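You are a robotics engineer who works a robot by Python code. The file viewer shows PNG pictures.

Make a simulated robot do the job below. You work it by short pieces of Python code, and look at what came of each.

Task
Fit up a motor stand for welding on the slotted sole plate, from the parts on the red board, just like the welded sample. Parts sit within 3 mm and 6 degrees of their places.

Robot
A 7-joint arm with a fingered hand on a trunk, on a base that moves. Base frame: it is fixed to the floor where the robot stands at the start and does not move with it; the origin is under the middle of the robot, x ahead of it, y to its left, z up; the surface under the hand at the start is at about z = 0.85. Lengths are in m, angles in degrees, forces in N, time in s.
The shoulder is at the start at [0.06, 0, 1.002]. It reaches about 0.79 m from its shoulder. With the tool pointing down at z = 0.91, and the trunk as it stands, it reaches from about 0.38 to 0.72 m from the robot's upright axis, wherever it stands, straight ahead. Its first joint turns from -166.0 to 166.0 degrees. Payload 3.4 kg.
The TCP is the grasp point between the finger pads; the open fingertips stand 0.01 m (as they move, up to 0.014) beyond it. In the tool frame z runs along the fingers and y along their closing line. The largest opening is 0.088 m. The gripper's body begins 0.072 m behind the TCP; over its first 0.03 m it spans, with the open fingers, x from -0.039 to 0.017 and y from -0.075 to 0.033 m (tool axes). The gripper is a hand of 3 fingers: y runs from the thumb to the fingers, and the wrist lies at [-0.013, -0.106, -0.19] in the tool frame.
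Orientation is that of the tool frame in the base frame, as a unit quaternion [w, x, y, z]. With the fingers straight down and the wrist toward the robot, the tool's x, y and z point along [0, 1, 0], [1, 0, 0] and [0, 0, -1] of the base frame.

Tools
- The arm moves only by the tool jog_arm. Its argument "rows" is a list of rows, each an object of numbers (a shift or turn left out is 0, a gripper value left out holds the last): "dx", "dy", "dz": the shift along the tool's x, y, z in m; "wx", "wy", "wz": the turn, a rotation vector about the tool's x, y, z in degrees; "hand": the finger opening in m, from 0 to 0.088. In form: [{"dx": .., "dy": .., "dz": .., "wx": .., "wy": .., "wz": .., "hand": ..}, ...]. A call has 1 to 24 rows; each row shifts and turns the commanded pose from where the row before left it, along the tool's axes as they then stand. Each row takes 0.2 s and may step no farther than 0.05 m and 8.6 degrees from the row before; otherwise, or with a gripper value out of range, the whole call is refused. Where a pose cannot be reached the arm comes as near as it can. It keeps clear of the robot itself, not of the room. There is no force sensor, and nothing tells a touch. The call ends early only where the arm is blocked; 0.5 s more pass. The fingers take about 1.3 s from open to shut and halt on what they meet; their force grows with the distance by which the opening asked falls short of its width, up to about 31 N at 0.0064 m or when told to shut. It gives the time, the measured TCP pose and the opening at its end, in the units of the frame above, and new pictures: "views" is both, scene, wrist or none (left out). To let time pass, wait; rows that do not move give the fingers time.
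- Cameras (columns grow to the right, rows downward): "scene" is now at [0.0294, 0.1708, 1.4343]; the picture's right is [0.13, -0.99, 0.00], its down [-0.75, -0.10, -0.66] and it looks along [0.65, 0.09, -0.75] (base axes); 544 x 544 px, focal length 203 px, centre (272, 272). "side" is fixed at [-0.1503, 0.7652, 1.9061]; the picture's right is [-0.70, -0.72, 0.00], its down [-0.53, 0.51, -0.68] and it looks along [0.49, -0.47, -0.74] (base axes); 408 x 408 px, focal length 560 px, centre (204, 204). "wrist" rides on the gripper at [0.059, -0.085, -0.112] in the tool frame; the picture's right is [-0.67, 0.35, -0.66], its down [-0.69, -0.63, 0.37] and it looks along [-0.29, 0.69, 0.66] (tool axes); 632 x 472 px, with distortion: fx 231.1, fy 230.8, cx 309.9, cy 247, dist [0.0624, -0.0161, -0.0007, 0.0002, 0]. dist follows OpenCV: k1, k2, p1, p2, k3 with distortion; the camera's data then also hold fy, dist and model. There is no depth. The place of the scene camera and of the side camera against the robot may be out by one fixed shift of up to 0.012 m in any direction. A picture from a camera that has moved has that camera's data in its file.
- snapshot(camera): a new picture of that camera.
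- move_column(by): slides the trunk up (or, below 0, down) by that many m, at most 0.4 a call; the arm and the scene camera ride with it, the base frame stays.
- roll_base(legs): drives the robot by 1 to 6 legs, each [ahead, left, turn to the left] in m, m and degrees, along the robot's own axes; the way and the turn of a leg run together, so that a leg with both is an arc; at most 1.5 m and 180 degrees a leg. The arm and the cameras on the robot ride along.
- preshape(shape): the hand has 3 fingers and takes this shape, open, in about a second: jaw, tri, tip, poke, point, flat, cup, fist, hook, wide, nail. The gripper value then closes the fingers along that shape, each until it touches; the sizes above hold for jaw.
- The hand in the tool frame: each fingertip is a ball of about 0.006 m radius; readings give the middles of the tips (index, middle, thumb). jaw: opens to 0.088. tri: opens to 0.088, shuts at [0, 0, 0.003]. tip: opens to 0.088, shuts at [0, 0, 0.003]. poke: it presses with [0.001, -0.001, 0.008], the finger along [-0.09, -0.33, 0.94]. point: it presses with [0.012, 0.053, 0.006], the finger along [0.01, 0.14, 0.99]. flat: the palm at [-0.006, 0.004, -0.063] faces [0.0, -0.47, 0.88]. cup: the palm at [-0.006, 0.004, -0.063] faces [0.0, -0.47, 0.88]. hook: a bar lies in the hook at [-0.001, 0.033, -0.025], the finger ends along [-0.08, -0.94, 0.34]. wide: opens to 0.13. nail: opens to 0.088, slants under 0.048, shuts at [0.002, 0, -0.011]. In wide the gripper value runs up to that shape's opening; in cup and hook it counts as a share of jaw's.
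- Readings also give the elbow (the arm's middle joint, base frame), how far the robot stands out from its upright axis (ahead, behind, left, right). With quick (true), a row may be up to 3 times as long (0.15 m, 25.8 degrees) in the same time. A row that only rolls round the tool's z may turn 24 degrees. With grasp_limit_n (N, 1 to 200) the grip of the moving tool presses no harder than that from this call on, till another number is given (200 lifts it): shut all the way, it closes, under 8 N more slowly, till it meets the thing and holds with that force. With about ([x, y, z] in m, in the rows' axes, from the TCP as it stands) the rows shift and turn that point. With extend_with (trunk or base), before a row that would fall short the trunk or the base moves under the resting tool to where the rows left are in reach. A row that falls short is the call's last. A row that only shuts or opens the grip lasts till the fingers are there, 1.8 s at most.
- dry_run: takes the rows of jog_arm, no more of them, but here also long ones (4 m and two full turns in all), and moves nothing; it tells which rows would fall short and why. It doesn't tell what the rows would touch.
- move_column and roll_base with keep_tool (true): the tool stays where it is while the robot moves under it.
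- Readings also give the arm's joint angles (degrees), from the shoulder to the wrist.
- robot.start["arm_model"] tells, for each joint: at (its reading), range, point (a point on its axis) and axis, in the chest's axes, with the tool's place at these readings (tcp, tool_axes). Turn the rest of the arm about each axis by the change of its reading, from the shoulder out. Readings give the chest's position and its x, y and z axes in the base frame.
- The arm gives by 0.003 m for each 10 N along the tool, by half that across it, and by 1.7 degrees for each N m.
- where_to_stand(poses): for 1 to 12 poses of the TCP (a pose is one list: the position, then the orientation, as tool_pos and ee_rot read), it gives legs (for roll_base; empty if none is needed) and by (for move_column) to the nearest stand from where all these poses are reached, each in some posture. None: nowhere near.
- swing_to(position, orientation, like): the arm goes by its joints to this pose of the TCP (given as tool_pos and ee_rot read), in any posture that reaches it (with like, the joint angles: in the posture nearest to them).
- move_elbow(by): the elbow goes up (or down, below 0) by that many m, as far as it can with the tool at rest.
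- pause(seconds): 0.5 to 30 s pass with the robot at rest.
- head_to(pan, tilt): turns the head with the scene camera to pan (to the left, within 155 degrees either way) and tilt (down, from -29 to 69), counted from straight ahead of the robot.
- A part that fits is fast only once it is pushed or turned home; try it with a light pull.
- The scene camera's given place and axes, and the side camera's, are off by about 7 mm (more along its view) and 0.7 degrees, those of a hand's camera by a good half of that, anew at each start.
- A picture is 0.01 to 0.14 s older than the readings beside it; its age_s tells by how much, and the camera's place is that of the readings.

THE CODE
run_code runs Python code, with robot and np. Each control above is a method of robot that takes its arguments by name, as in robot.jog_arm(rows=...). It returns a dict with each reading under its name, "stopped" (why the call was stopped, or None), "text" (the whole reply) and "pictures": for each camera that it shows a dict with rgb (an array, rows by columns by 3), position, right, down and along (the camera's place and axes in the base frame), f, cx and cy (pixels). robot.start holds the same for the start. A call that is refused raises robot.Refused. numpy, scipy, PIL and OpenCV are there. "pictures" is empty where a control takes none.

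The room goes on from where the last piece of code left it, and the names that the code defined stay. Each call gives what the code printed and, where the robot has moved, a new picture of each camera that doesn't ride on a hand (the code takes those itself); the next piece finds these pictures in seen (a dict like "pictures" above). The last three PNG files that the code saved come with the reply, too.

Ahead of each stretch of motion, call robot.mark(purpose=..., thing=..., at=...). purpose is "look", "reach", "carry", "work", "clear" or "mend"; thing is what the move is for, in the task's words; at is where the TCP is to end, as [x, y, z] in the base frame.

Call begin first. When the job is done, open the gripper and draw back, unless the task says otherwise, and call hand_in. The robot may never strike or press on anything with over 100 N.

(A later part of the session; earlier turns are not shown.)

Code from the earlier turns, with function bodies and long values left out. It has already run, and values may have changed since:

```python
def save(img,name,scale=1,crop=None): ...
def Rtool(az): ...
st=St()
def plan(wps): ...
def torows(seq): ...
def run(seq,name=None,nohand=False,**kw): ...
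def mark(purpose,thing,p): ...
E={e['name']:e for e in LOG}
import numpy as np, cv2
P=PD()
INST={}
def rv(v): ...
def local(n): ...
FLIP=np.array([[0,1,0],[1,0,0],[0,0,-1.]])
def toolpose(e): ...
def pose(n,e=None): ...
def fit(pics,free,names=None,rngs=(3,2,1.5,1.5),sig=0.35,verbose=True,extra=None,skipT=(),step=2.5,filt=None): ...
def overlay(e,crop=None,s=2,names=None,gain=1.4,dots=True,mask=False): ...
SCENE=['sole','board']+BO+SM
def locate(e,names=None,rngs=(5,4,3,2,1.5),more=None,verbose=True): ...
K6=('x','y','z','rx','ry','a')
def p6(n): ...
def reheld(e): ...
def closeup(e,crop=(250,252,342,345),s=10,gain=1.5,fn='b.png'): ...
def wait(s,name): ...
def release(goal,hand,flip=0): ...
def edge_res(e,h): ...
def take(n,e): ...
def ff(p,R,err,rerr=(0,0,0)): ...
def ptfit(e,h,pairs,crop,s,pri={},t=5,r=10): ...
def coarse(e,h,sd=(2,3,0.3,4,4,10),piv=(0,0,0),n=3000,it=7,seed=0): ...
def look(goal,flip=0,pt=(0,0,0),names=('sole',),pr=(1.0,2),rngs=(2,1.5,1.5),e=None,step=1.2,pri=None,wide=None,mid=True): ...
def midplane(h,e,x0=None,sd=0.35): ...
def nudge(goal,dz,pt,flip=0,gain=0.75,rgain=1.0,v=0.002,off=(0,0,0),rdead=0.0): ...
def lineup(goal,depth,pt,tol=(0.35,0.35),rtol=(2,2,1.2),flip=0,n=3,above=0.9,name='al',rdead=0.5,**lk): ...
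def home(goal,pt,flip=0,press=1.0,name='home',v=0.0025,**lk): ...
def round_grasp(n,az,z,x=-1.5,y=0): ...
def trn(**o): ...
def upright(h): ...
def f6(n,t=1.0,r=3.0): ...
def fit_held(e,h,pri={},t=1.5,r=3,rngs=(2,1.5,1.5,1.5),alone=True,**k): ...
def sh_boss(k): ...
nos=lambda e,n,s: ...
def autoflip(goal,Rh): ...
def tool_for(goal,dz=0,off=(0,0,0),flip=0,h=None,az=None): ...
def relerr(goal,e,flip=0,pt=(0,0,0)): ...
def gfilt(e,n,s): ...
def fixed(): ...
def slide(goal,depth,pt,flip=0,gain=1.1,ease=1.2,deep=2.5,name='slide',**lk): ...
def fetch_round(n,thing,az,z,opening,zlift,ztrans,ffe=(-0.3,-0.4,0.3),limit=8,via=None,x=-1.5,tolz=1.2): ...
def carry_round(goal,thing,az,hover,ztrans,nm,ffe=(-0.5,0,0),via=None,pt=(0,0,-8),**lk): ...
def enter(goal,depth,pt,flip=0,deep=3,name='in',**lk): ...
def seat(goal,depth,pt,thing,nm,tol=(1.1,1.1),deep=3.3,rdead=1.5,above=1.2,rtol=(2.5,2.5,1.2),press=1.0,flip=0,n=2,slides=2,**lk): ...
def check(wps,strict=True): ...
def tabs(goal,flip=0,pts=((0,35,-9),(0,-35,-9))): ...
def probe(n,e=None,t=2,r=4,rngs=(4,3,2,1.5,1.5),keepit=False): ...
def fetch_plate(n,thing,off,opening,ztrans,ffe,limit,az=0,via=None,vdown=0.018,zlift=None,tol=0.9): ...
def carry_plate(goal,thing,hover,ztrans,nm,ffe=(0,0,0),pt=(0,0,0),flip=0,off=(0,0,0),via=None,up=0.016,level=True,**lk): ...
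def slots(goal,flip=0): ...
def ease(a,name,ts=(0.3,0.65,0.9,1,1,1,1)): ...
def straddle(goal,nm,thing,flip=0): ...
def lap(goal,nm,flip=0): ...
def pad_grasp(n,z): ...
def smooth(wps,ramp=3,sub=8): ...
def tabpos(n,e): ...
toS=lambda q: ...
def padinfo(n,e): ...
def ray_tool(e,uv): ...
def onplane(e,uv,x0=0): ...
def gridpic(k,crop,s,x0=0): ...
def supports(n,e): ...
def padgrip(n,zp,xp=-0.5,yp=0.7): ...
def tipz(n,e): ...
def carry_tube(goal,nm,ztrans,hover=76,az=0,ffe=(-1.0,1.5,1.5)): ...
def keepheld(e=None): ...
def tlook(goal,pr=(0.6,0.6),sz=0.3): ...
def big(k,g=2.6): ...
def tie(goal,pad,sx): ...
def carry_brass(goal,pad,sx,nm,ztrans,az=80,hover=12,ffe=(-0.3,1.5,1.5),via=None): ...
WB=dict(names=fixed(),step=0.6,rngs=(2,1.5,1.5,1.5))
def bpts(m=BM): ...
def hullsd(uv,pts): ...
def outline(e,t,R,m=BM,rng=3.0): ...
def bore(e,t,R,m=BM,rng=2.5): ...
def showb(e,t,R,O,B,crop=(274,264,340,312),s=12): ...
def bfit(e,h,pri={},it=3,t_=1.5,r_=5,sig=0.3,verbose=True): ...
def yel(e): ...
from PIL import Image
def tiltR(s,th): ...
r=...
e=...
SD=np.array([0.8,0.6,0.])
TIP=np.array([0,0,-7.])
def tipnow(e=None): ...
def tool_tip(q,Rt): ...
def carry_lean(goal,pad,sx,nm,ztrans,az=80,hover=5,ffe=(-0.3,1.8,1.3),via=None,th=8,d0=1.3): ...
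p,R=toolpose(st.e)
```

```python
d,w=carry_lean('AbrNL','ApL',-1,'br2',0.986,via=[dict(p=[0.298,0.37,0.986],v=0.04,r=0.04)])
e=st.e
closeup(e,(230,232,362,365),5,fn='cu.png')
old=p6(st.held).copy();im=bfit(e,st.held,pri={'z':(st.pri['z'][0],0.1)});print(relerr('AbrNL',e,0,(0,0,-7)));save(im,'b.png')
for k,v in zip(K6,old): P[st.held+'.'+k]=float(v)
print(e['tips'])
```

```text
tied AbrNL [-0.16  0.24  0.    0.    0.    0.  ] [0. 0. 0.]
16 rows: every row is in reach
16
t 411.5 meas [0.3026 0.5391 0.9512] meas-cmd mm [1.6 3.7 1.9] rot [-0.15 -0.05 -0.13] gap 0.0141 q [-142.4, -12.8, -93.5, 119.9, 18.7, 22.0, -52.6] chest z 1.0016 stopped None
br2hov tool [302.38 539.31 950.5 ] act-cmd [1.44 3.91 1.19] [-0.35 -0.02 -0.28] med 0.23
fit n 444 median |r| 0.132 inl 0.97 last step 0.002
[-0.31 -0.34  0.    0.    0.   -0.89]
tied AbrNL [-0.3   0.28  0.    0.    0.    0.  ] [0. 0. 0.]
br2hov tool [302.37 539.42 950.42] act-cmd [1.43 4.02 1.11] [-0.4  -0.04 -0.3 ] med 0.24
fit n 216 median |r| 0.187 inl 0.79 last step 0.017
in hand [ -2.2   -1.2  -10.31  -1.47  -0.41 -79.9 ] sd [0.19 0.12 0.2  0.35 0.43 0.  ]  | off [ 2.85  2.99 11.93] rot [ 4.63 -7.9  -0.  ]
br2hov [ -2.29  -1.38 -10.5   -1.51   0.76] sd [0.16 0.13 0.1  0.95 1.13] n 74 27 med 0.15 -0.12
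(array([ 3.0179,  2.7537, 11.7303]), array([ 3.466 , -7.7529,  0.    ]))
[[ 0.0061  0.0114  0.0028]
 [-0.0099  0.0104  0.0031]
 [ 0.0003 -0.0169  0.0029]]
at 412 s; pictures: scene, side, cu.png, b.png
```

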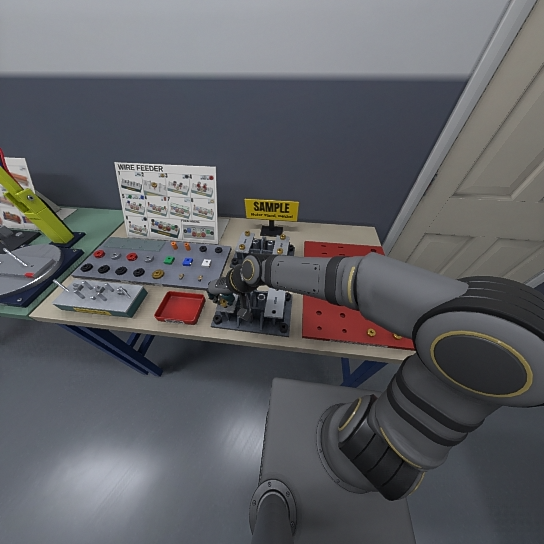

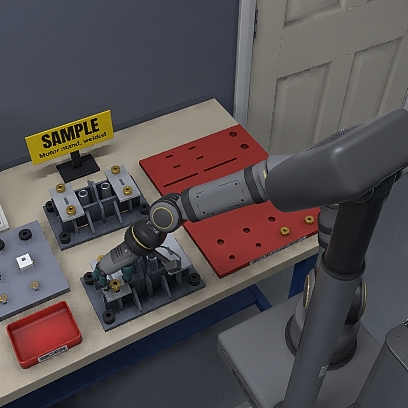

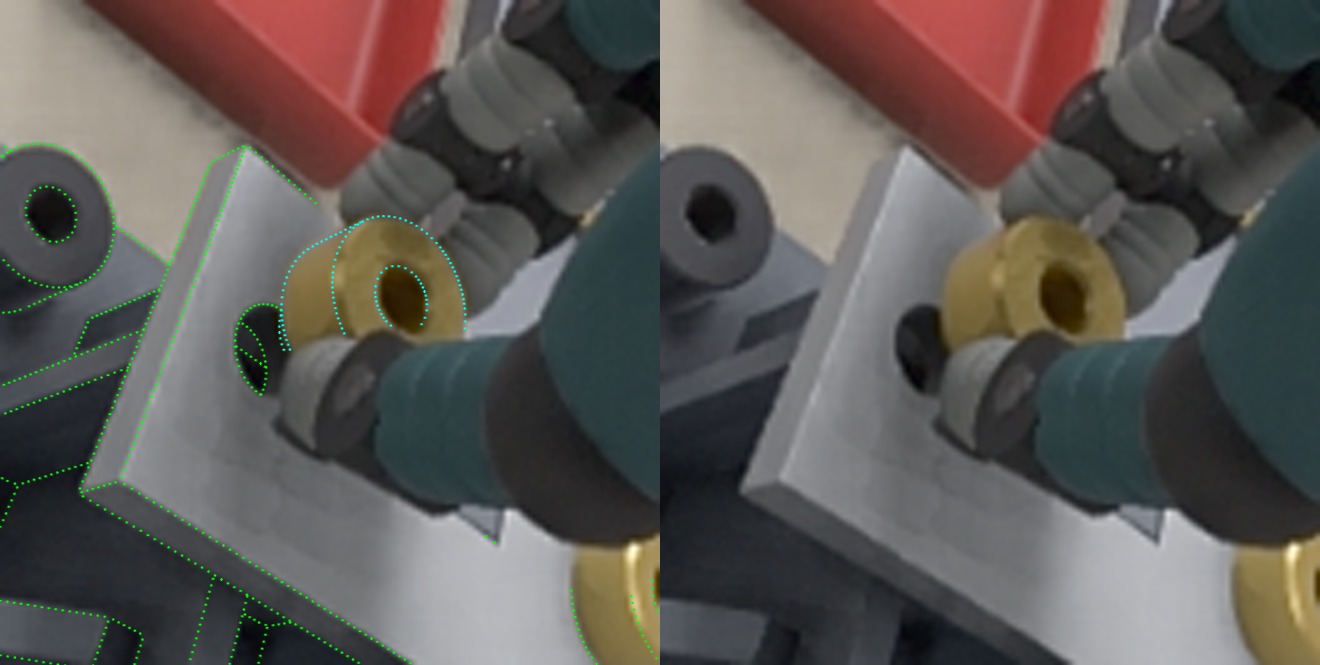

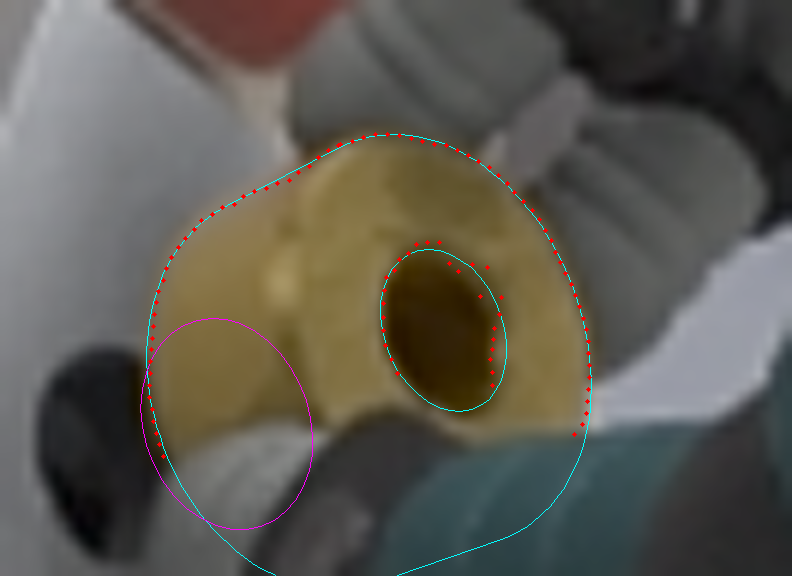

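```python
def lean_in(goal,nm,az=80,over=1.7,deep=3.6,d0=1.3):
    e=st.e;q0,Rb=tipnow(e);p,R=toolpose(e);c0,Rc=e['cmd'];hole=pose(goal)[0]
    zb=Rb[:,2];ax=np.cross(zb,[0,0,1.]);w=ax/np.linalg.norm(ax)*np.degrees(np.arcsin(np.linalg.norm(ax)))
    d=q0-hole;a=SD*d0
    keys=[(d*0.55+(a+[0,0,1.5])*0.45,0),(a+[0,0,1.6],0),(a+[0,0,0.6],0),(a+[0,0,-0.3],0),(a*0.7+[0,0,-0.8],0),(a*0.2+[0,0,-1.0],0),(-SD*over*0.4+[0,0,-1.1],0),(-SD*over*0.8+[0,0,-1.2],0),(-SD*over+[0,0,-1.4],0),
          (-SD*over+[0,0,-1.9],0.15),(-SD*over*0.8+[0,0,-2.5],0.45),(-SD*over*0.6+[0,0,-3.1],0.75),(-SD*over*0.45+[0,0,-deep],1)]
    seq=[]
    for o,f in keys:
        Rx=rv(w*f);seq.append((c0+(hole+o+Rx@(p-q0)-p)/1000,Rx@Rc,st.hand))
    seq+=[seq[-1]]*2
    t=robot.dry_run(rows=torows(seq))['text'].split('\n')[0];print(t,np.round(w,1));assert t.startswith('every')
    mark('work','brass boss',tool_for(goal,az=az)[0]/1000)
    run(seq,nm+'in');st.pri={'z':(st.pri['z'][0]+0.5,1.0)}
    return look(goal,pt=(0,0,-7),**WB)
d,w=lean_in('AbrNL','br2')
e=st.e
closeup(e,(230,232,362,365),5,fn='cu.png')
old=p6(st.held).copy();im=bfit(e,st.held,pri={'z':(st.pri['z'][0],0.5)});print(relerr('AbrNL',e,0,(0,0,-7)));save(im,'b.png')
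for k,v in zip(K6,old): P[st.held+'.'+k]=float(v)
print(e['tips'])
```

```text
every row is in reach [-4.5  8.   0. ]
t 415.3 meas [0.2999 0.5359 0.9402] meas-cmd mm [ 0.1  2.5 -0.7] rot [-0.02 -0.07 -0.1 ] gap 0.0143 q [-158.1, -16.4, -109.1, 113.9, 12.5, 31.0, -44.5] chest z 1.0016 stopped None
br2in tool [300.13 536.32 940.35] act-cmd [ 0.29  2.96 -0.55] [-0.31 -0.03 -0.3 ] med 0.27
fit n 220 median |r| 0.220 inl 0.77 last step 0.069
in hand [ -1.46  -2.07 -10.01  -4.92  -0.14 -79.9 ] sd [0.32 0.17 0.34 0.31 0.46 0.  ]  | off [-0.34 -1.02  2.03] rot [-0.7  -3.33  0.  ]
br2in [ -1.42  -2.72 -10.48  -5.72   0.29] sd [0.39 0.23 0.39 0.97 1.21] n 75 31 med 0.09 0.12
(array([ 0.3776, -1.1554,  1.5458]), array([-1.2586, -4.0481, -0.    ]))
[[ 0.0061  0.0114  0.0028]
 [-0.0089  0.0112  0.0026]
 [ 0.0003 -0.0169  0.0029]]
at 415 s; pictures: scene, side, cu.png, b.png
```

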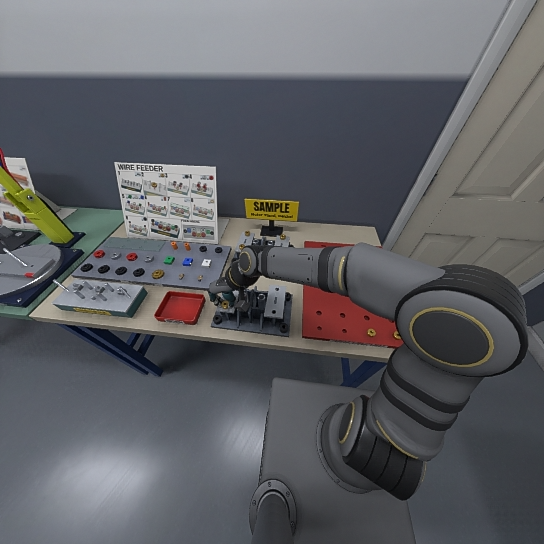

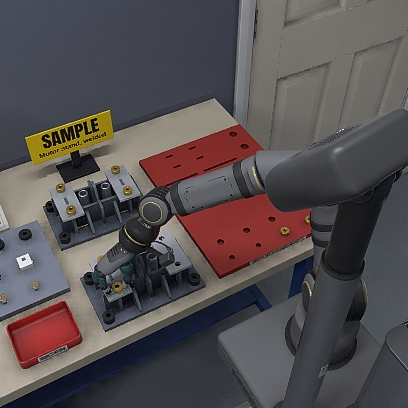

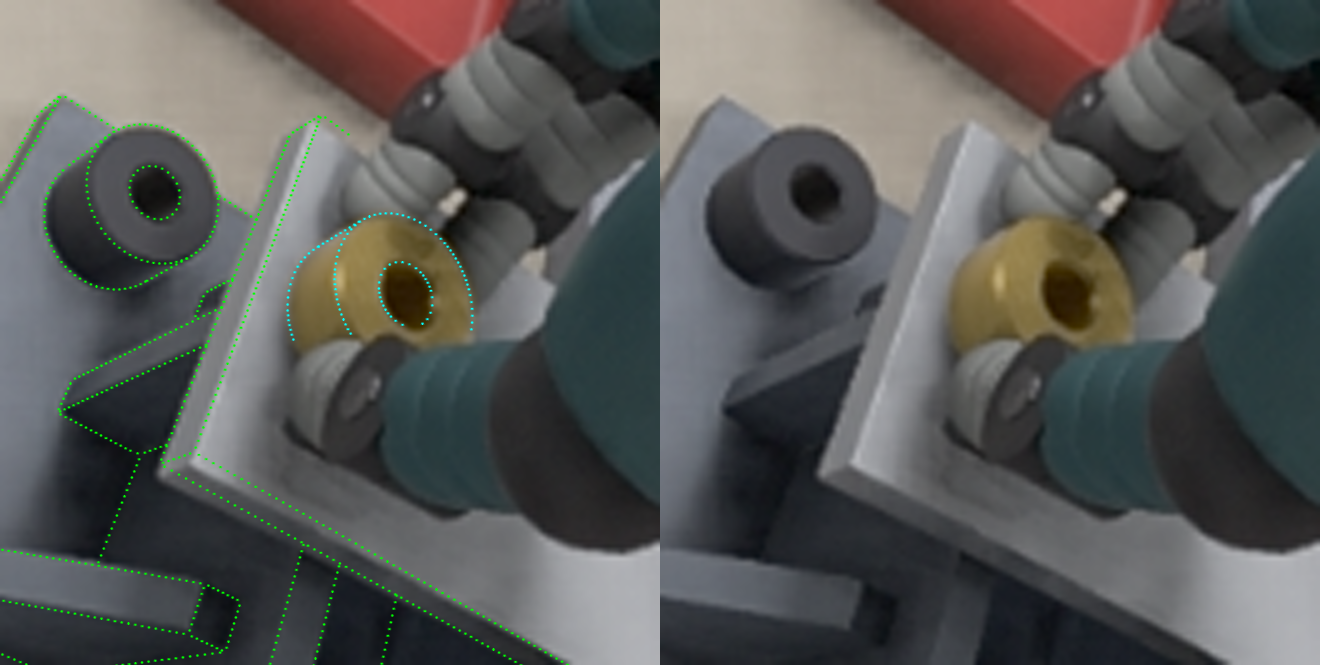

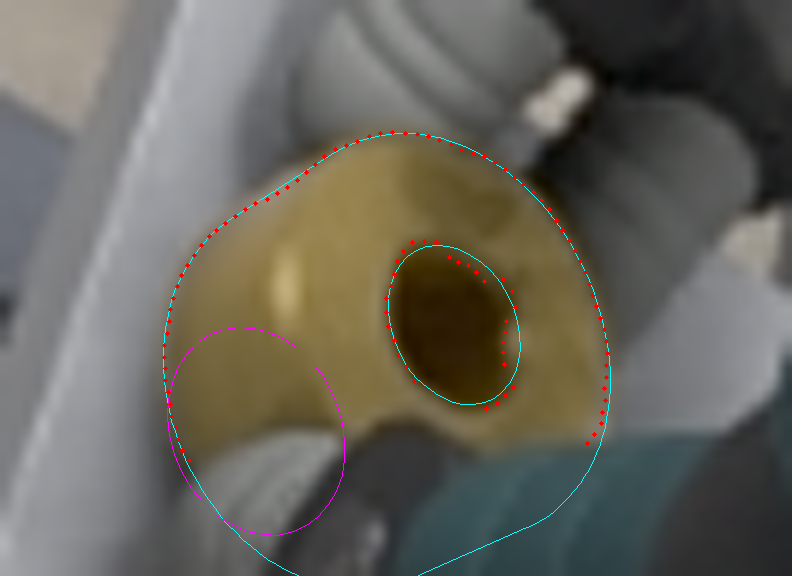

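```python
def finish_boss(goal,nm,back,down):
    p0=st.p.copy();b=np.array([back[0],back[1],0.]);
    seq=[(p0+(b*f+[0,0,-down*g])/1000,st.R,st.hand) for f,g in((0.5,0.35),(0.9,0.75),(1,1),(1,1))]
    t=robot.dry_run(rows=torows(seq))['text'].split('\n')[0];assert t.startswith('every'),t
    run(seq)
    mark('clear','brass boss',st.p)
    SCENE.append(goal);st.held=None
    e=run([(st.p,st.R,0.034)]*2,nm+'rel')
    locate(e,[n for n in fixed() if n!=goal]);return e
e=finish_boss('AbrNL','br2',(0.5,1.1),1.7)
probe('ApL',e,t=1,r=1.5,rngs=(3,2,1.5,1.5));probe('AbrNL',e,t=1,r=2,rngs=(3,2,1.5,1.5))
closeup(e,(230,232,362,365),5,fn='cu.png');save(overlay(e,(0,0,632,472),2,dots=True,gain=1.3),'full.png')
```

```text
t 416.2 meas [0.301  0.5367 0.9393] meas-cmd mm [0.6 2.2 0.1] rot [-0.02 -0.07 -0.1 ] gap 0.0141 q [-156.8, -18.2, -107.0, 113.9, 8.6, 30.6, -41.6] chest z 1.0019 stopped None
t 417.8 meas [0.301  0.5366 0.9392] meas-cmd mm [0.6 2.1 0. ] rot [-0.02 -0.07 -0.1 ] gap 0.0327 q [-156.8, -18.2, -107.0, 113.9, 8.6, 30.6, -41.6] chest z 1.0019 stopped None
fit n 1408 median |r| 0.269 inl 0.69 last step 0.040
br2rel tool [300.6  536.41 939.65] act-cmd [0.26 1.95 0.45] [-0.28 -0.04 -0.29] act-read [-0.53 -0.25  0.46 -0.21  0.04 -0.1 ]
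fit n 408 median |r| 0.117 inl 0.92 last step 0.013
ApL [ 0.05  0.36 -0.72 -0.1  -0.56  1.42] sd [0.12 0.07 0.16 0.13 0.1  0.04]
fit n 154 median |r| 0.181 inl 0.75 last step 0.223
AbrNL [-0.94 -1.58  0.46 -0.78 -0.7  -0.  ] sd [0.2  0.25 0.31 0.51 0.38 0.  ]
at 418 s; pictures: scene, side, cu.png, full.png
```

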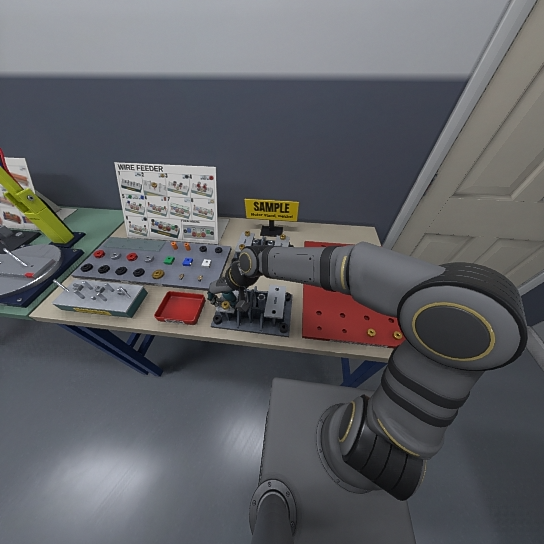

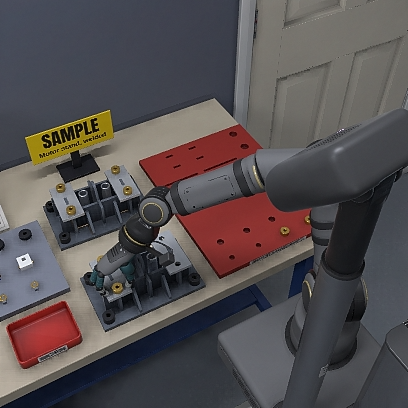

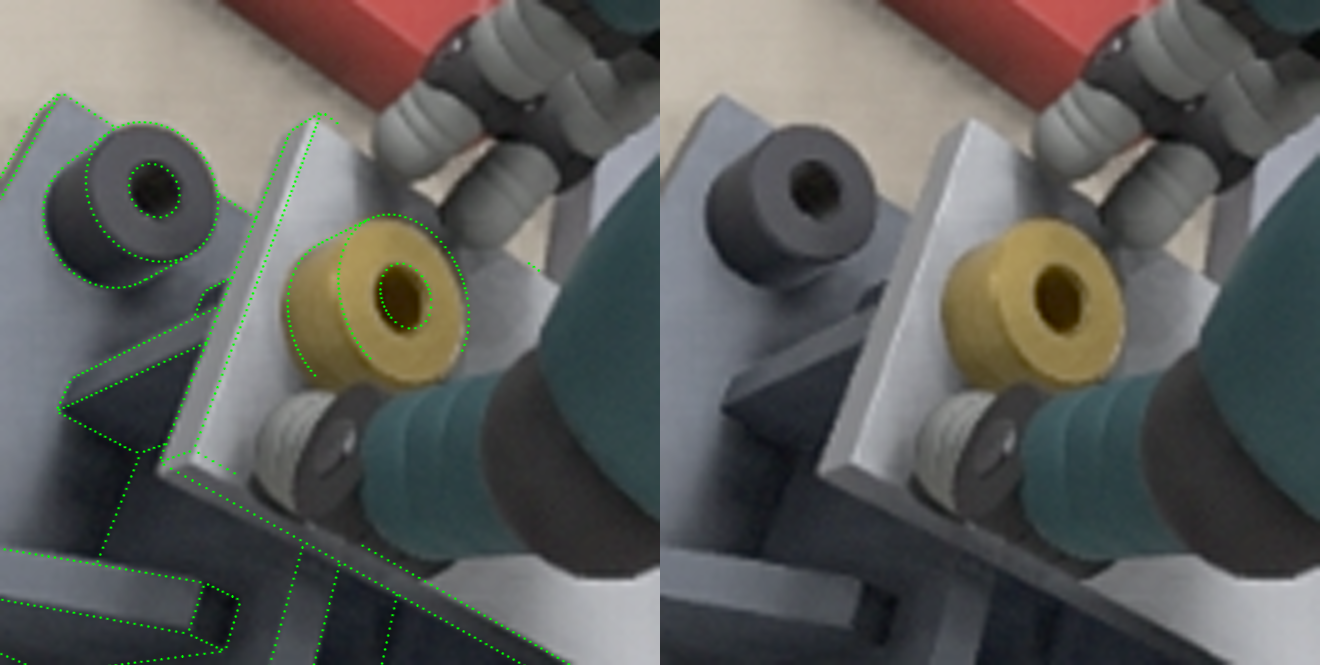

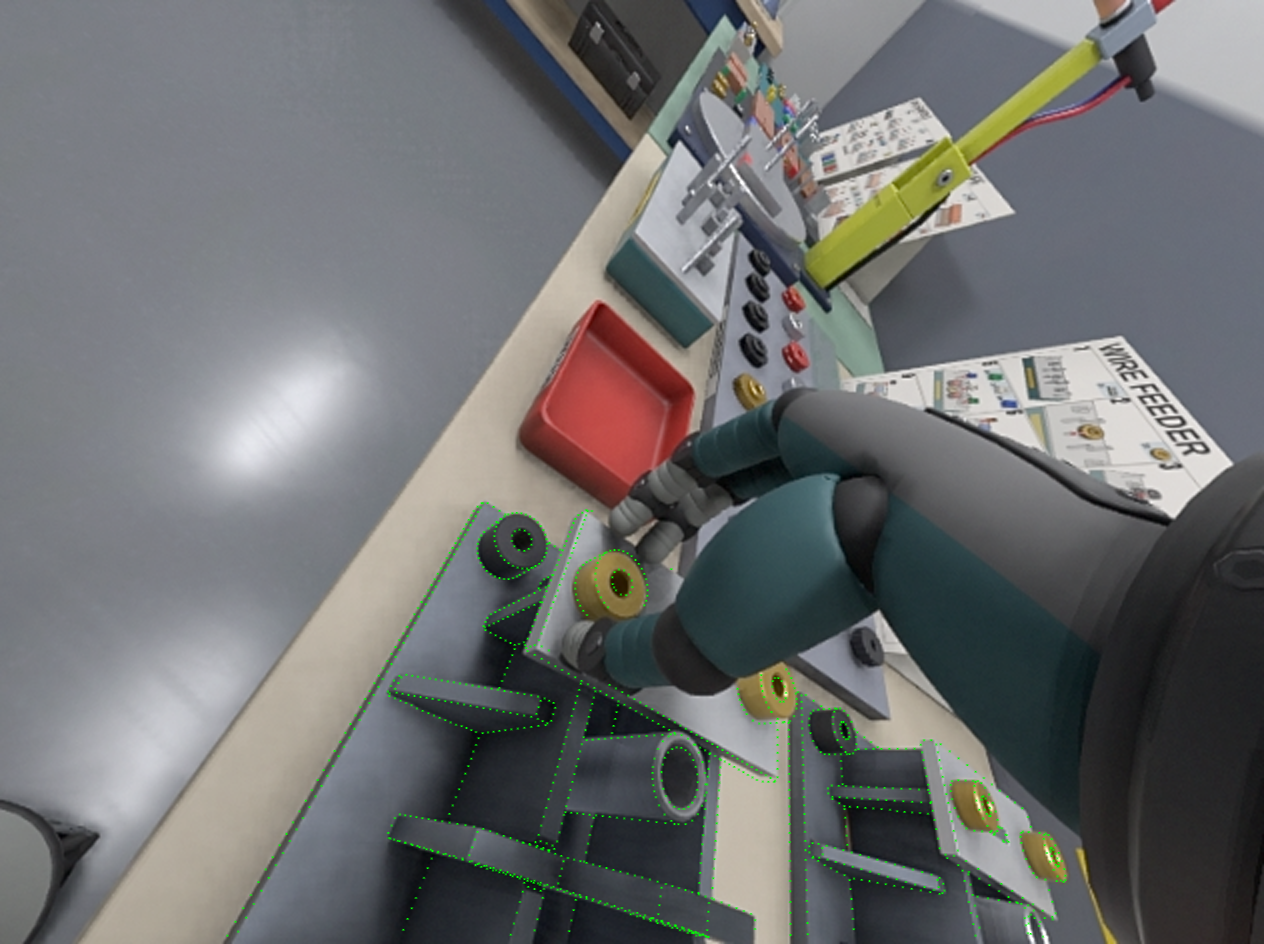

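```python
e=st.e
for i in range(2):
    fit([e],{'ApL.'+k:(P['ApL.'+k],1.0) for k in 'xya'},names=['ApL'],rngs=(3,2,1.5),step=1.0)
    fit([e],{n+'.'+k:(P[n+'.'+k],1.0) for k in 'xy' for n in('AbrNL','AbrFL')},names=['AbrNL','AbrFL'],rngs=(3,2,1.5),step=1.0)
    locate(e,fixed())
print(p6('ApL'),p6('AbrNL'),p6('AbrFL'))
e=fetch_round('br3','brass boss',80,10.6,0.036,0.986,0.925,ffe=(-2.0,2.2,2.6),limit=8,via=[dict(p=[0.298,0.39,0.986],v=0.045,r=0.05)])
closeup(e,(250,252,342,345),8,fn='cu.png')
```

```text
fit n 417 median |r| 0.152 inl 0.92 last step 0.005
fit n 248 median |r| 0.196 inl 0.76 last step 0.033
fit n 1493 median |r| 0.225 inl 0.75 last step 0.040
br2rel tool [300.57 536.4  939.63] act-cmd [0.23 1.95 0.43] [-0.3  -0.05 -0.29] act-read [-0.56 -0.25  0.45 -0.23  0.03 -0.09]
fit n 419 median |r| 0.148 inl 0.91 last step 0.008
fit n 248 median |r| 0.193 inl 0.76 last step 0.030
fit n 1497 median |r| 0.227 inl 0.74 last step 0.036
br2rel tool [300.56 536.41 939.61] act-cmd [0.22 1.96 0.42] [-0.31 -0.05 -0.29] act-read [-0.56 -0.24  0.43 -0.24  0.03 -0.09]
[-0.9  -0.24  0.    0.    0.    0.74] [-1.12 -0.91  0.    0.    0.    0.  ] [-0.63  0.1   0.    0.    0.    0.  ]
15 rows: every row is in reach
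t 422.1 meas [0.2943 0.1086 0.876 ] meas-cmd mm [-2.8 -0.4  1.9] rot [-0.13  0.34 -0.41] gap 0.034 q [-67.5, -60.6, -86.7, 127.0, -26.3, 65.3, -81.0] chest z 1.0032 stopped None
fit n 1598 median |r| 0.245 inl 0.76 last step 0.154
br3pre tool [293.78 109.93 877.39] act-cmd [-3.31  0.98  3.29] [-0.13  0.29 -0.46] act-read [-1.3   0.4   1.18  0.04 -0.01 -0.02]
to go [ 1.46  1.62 -0.69]
t 424.0 meas [0.2951 0.1108 0.8758] meas-cmd mm [-3.1  0.7  2.2] rot [-0.01  0.34 -0.41] gap 0.0124 q [-68.2, -60.6, -86.9, 126.8, -26.3, 64.9, -80.8] chest z 1.0032 stopped None
fit n 1533 median |r| 0.235 inl 0.76 last step 0.059
br3grip tool [295.86 111.47 877.06] act-cmd [-2.33  1.31  3.48] [-0.09  0.29 -0.48] act-read [-0.61  0.13  0.57 -0.03  0.01 -0.02]
in hand [ -0.    -0.93 -10.96  -0.27  -0.14 -79.55]
fit n 104 median |r| 0.151 inl 0.87 last step 0.018
br3@br3grip [  0.16  -1.44 -10.72  -1.57   0.01 -79.55] [0.22 0.13 0.22 0.43 0.54 0.  ]
[[ 0.0049  0.0133  0.0041]
 [-0.0102  0.0135  0.004 ]
 [-0.0002 -0.0143  0.003 ]]
at 424 s; pictures: scene, side, cu.png
```

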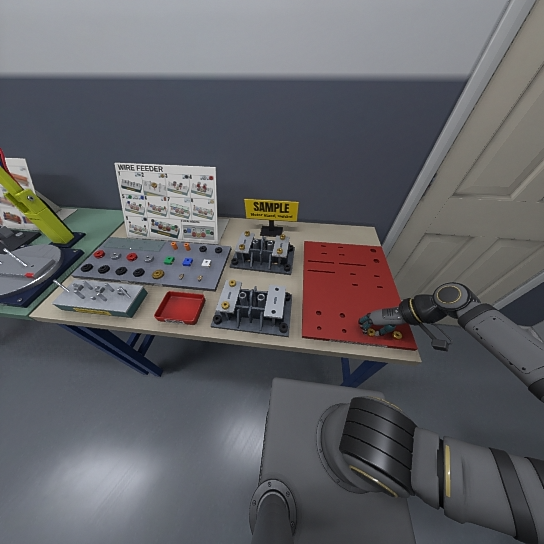

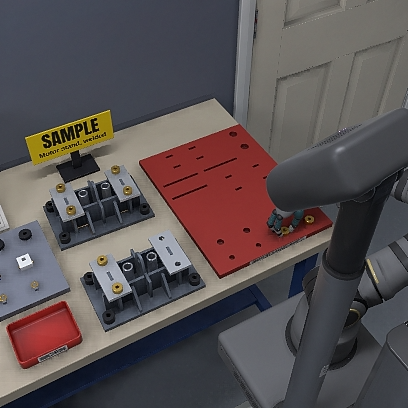

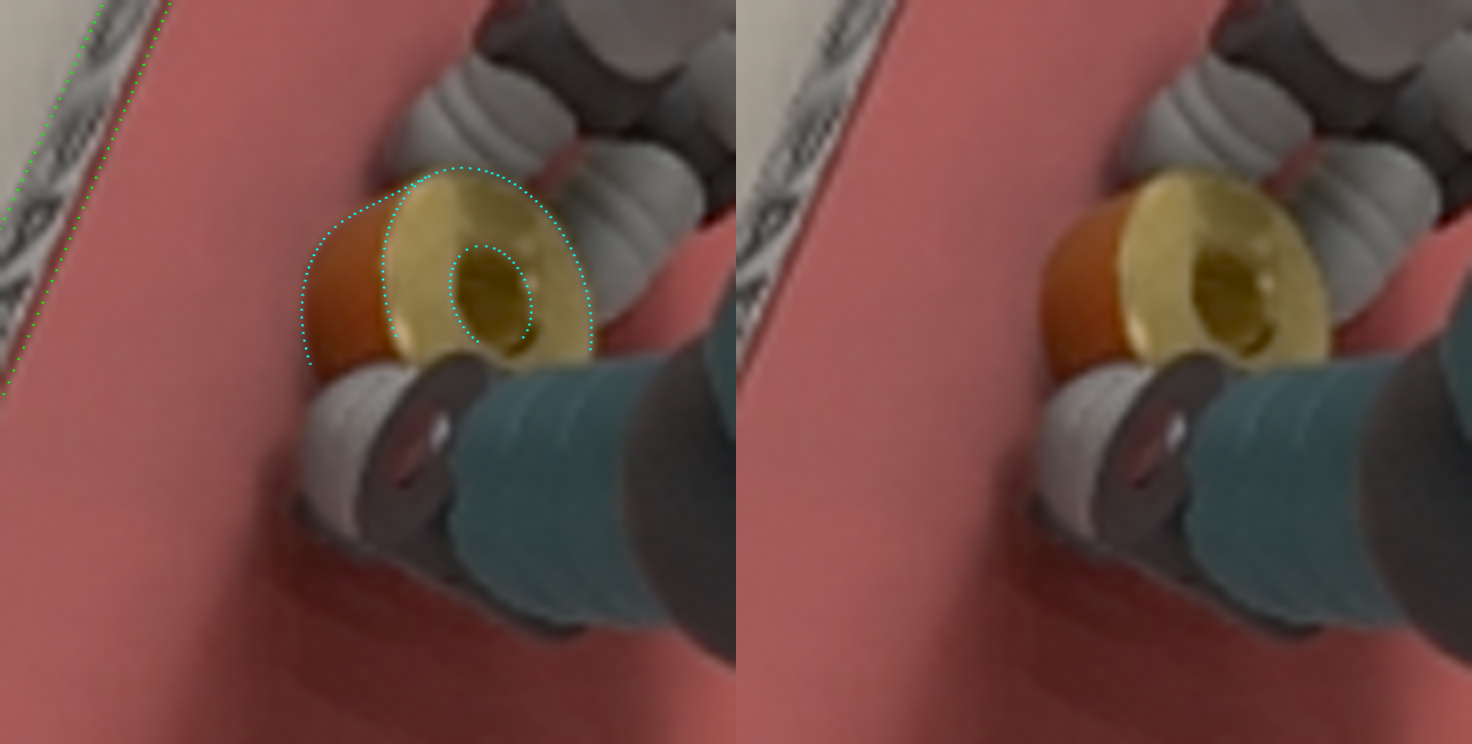

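```python
d,w=carry_lean('AbrFR','ApR',1,'br3',0.968,ffe=(-0.3,2.3,1.5),via=[dict(p=[0.345,0.29,0.968],v=0.045,r=0.04)])
e=st.e
closeup(e,(230,232,362,365),5,fn='cu.png');save(overlay(e,(0,0,632,472),2,dots=True,gain=1.3),'full.png')
old=p6(st.held).copy();im=bfit(e,st.held,pri={'z':(st.pri['z'][0],0.1)});print(relerr('AbrFR',e,0,(0,0,-7)));save(im,'b.png')
for k,v in zip(K6,old): P[st.held+'.'+k]=float(v)
print(e['tips'])
```

```text
tied AbrFR [0.  0.3 0.  0.  0.  0. ] [0. 0. 0.]
13 rows: every row is in reach
13
t 427.7 meas [0.377  0.392  0.9503] meas-cmd mm [-1.2  0.6  1.1] rot [-0.39  0.16 -0.02] gap 0.0133 q [-113.0, -36.8, -83.1, 120.7, -6.8, 34.5, -56.0] chest z 0.9996 stopped None
br3hov tool [377.47 393.35 949.95] act-cmd [-0.75  1.96  0.79] [-0.59  0.24 -0.17] med 0.23
fit n 788 median |r| 0.086 inl 0.98 last step 0.001
[-0.07  0.25  0.    0.    0.   -0.1 ]
tied AbrFR [-0.07  0.18  0.    0.    0.    0.  ] [0. 0. 0.]
br3hov tool [377.42 393.33 949.93] act-cmd [-0.8   1.94  0.77] [-0.58  0.23 -0.18] med 0.23
fit n 197 median |r| 0.183 inl 0.82 last step 0.028
in hand [  0.32  -2.06 -10.79  -3.19  -0.08 -79.55] sd [0.2  0.11 0.2  0.29 0.43 0.  ]  | off [ 1.38  0.4  11.27] rot [ 3.86 -9.28 -0.  ]
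br3hov [ -0.26  -2.46 -10.81  -4.42   1.67] sd [0.16 0.14 0.1  1.02 1.3 ] n 62 25 med 0.13 0.01
(array([ 1.8005, -0.4749, 11.2425]), array([  1.9226, -10.2043,  -0.    ]))
[[ 0.0043  0.0112  0.0043]
 [-0.0088  0.0124  0.0032]
 [-0.0002 -0.0143  0.003 ]]
at 428 s; pictures: scene, side, cu.png, full.png, b.png
```

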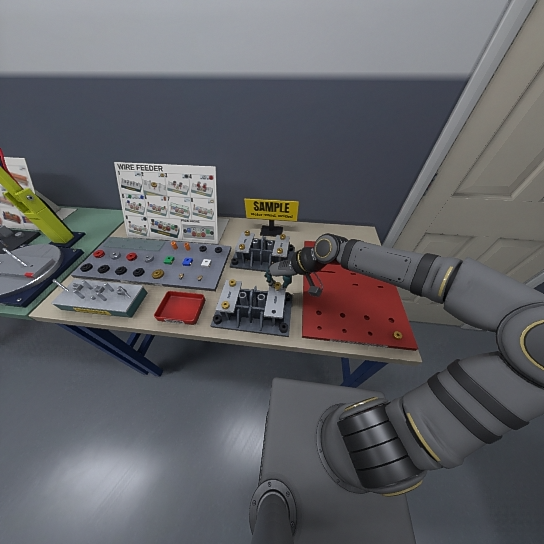

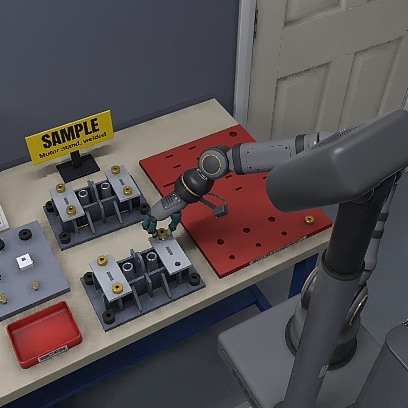

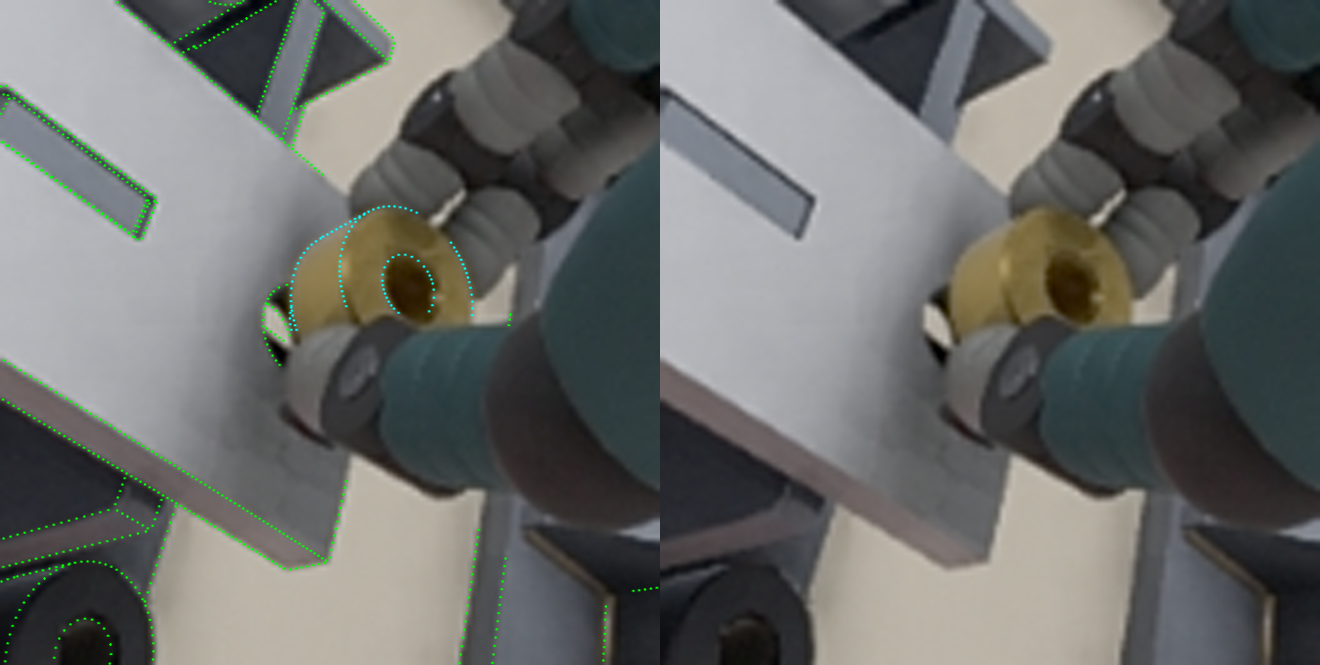

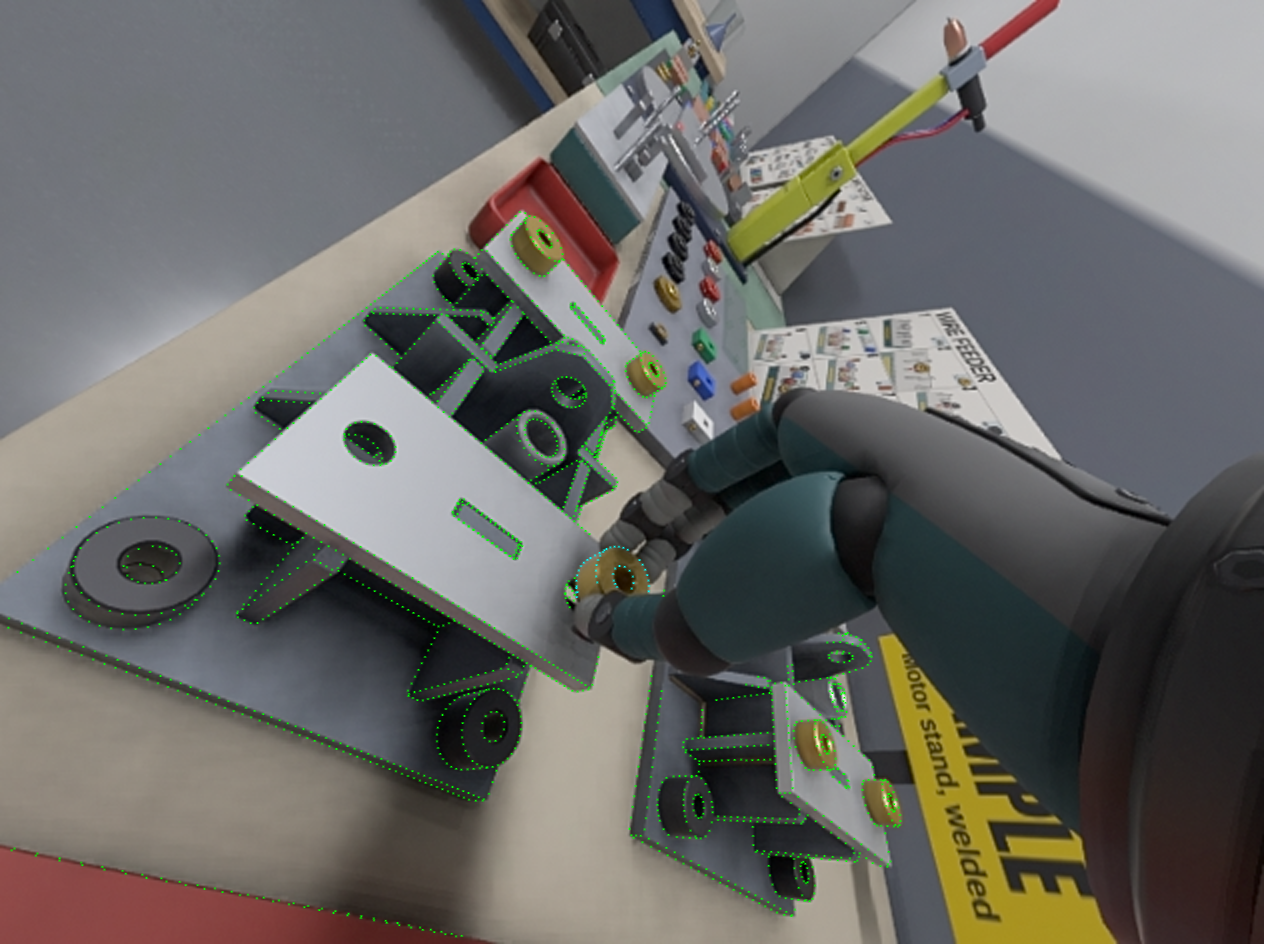

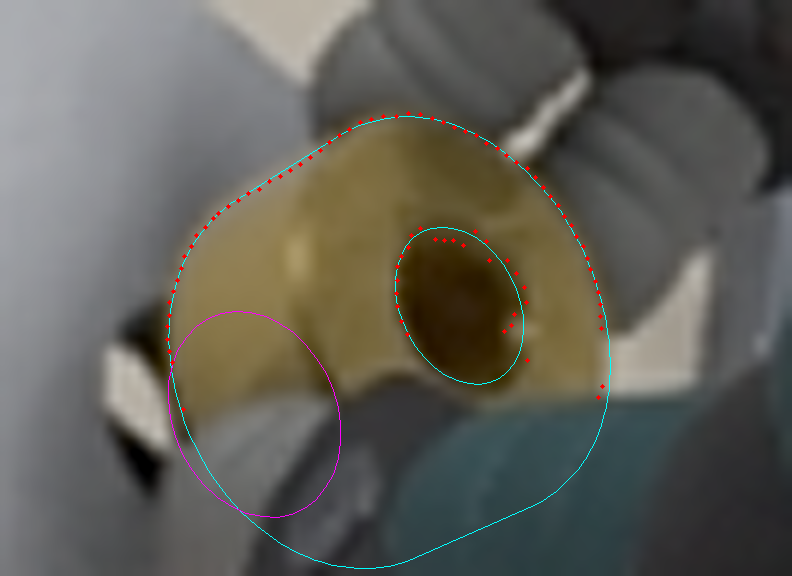

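```python
d,w=lean_in('AbrFR','br3',over=1.5)
e=st.e
closeup(e,(230,232,362,365),5,fn='cu.png')
old=p6(st.held).copy();im=bfit(e,st.held,pri={'z':(st.pri['z'][0],0.5)});print(relerr('AbrFR',e,0,(0,0,-7)));save(im,'b.png')
for k,v in zip(K6,old): P[st.held+'.'+k]=float(v)
print(e['tips']);probe('ApR',e,t=1,r=1.5,rngs=(3,2,1.5,1.5))
```

```text
every row is in reach [-3.7  9.3  0. ]
t 430.8 meas [0.378  0.3943 0.9457] meas-cmd mm [-1.1  2.5  3.9] rot [-0.06 -0.14  0.  ] gap 0.0129 q [-123.4, -35.9, -92.2, 112.7, -5.5, 44.3, -52.2] chest z 0.9996 stopped None
br3in tool [378.1  393.88 945.43] act-cmd [-1.08  2.11  3.63] [-0.17 -0.16 -0.11] med 0.21
fit n 220 median |r| 0.204 inl 0.75 last step 0.168
in hand [  0.91  -2.5  -10.75  -5.02   0.7  -79.55] sd [0.28 0.16 0.29 0.35 0.45 0.  ]  | off [0.04 0.27 6.3 ] rot [-0.63 -2.06 -0.  ]
br3in [  0.27  -2.81 -10.55  -5.68   0.95] sd [0.42 0.24 0.42 1.04 1.3 ] n 65 26 med 0.12 -0.06
(array([ 0.313 , -0.4554,  6.4842]), array([-0.9886, -2.6604,  0.    ]))
[[ 0.0051  0.0131  0.0039]
 [-0.0092  0.013   0.0022]
 [-0.0001 -0.0143  0.0034]]
fit n 754 median |r| 0.077 inl 0.98 last step 0.004
ApR [-0.05 -0.09  0.12  0.   -0.04 -0.03] sd [0.02 0.04 0.06 0.07 0.1  0.05]
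at 431 s; pictures: scene, side, cu.png, b.png
```

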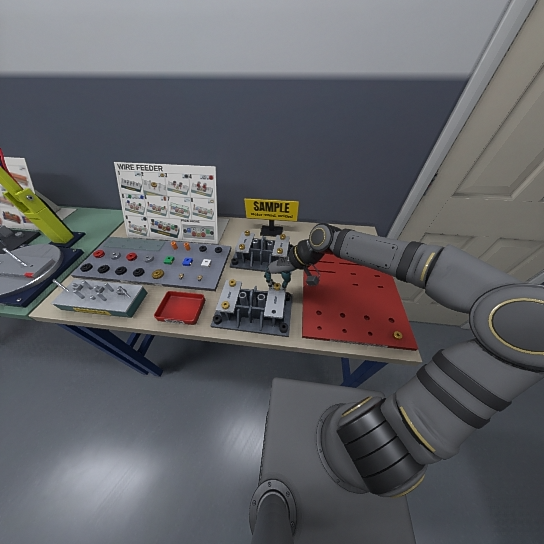

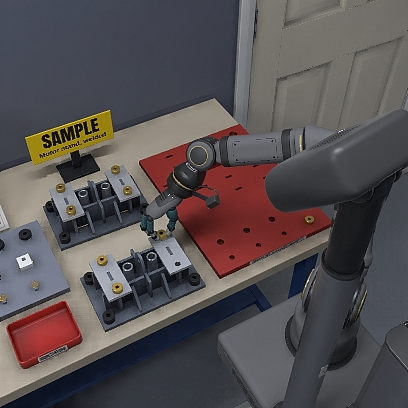

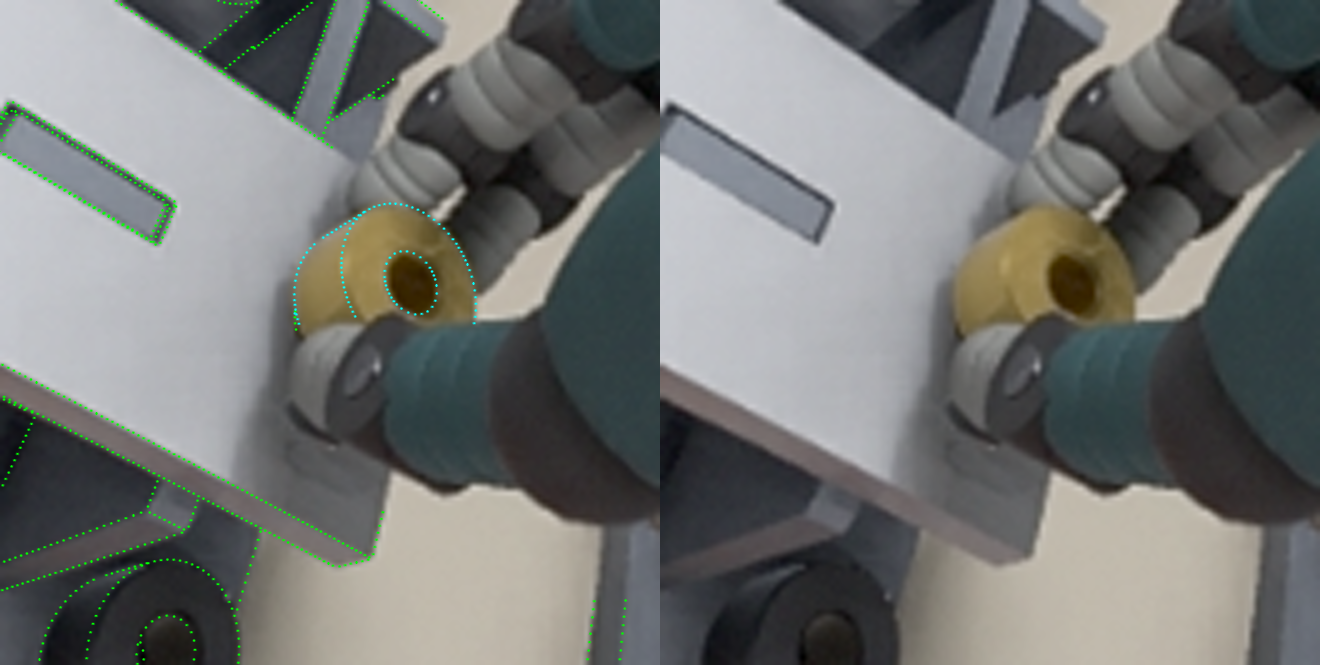

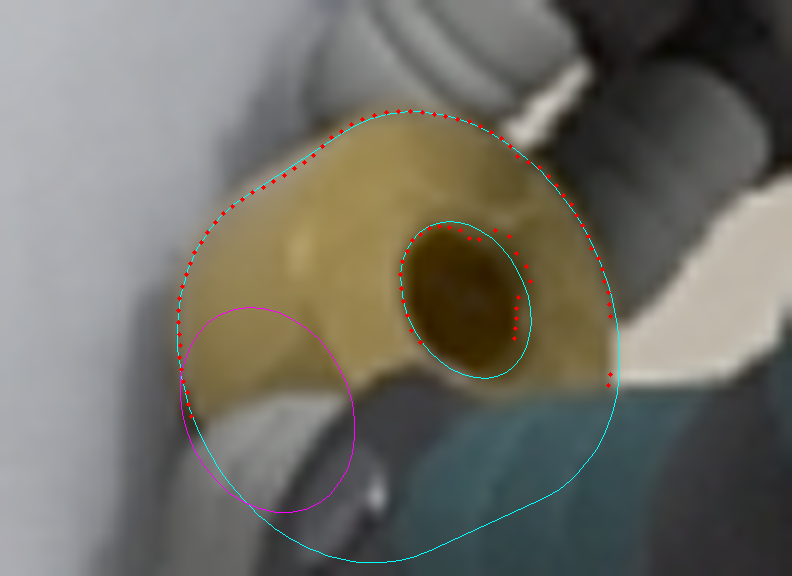

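```python
p0=st.p.copy()
seq=[(p0+np.array(o)/1000,st.R,st.hand) for o in [(0.1,0,-0.8),(0.2,0.05,-1.6),(0.3,0.1,-2.4),(0.3,0.1,-3.0),(0.3,0.1,-3.0),(0.3,0.1,-3.0)]]
run(seq,'br3dn');st.pri={'z':(-10.5,1.2)}
d,w=look('AbrFR',pt=(0,0,-7),**WB);e=st.e
old=p6(st.held).copy();im=bfit(e,st.held,pri={'z':(st.pri['z'][0],1.0)});print(relerr('AbrFR',e,0,(0,0,-7)));save(im,'b.png')
for k,v in zip(K6,old): P[st.held+'.'+k]=float(v)
ims=[]
for k in ['br3in','br3dn']:
    im=np.clip(E[k]['img'],0,255).astype(np.uint8)[235:355,235:355]
    ims.append(np.array(Image.fromarray(im).resize((600,600),Image.BICUBIC)))
Image.fromarray(np.hstack(ims)).save('cu.png')
```

```text
t 432.1 meas [0.3792 0.3924 0.9406] meas-cmd mm [-0.3  0.5  1.8] rot [-0.06 -0.14  0.  ] gap 0.0129 q [-124.0, -36.2, -93.0, 113.0, -5.7, 43.6, -52.3] chest z 0.9996 stopped None
br3dn tool [378.94 394.2  940.96] act-cmd [-0.54  2.34  2.16] [-0.2  -0.07 -0.16] med 0.21
fit n 198 median |r| 0.195 inl 0.76 last step 0.157
in hand [ -0.01  -1.63 -10.17  -3.94   1.47 -79.55] sd [0.37 0.21 0.39 0.34 0.49 0.  ]  | off [-0.28 -0.24  2.44] rot [-1.25 -0.78  0.  ]
br3dn [  0.32  -2.35 -10.86  -4.52   1.47] sd [0.59 0.32 0.62 1.01 1.39] n 65 25 med 0.06 -0.13
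(array([ 0.5193, -0.043 ,  1.7145]), array([-1.3417, -1.3518,  0.    ]))
at 432 s; pictures: scene, side, b.png, cu.png
```

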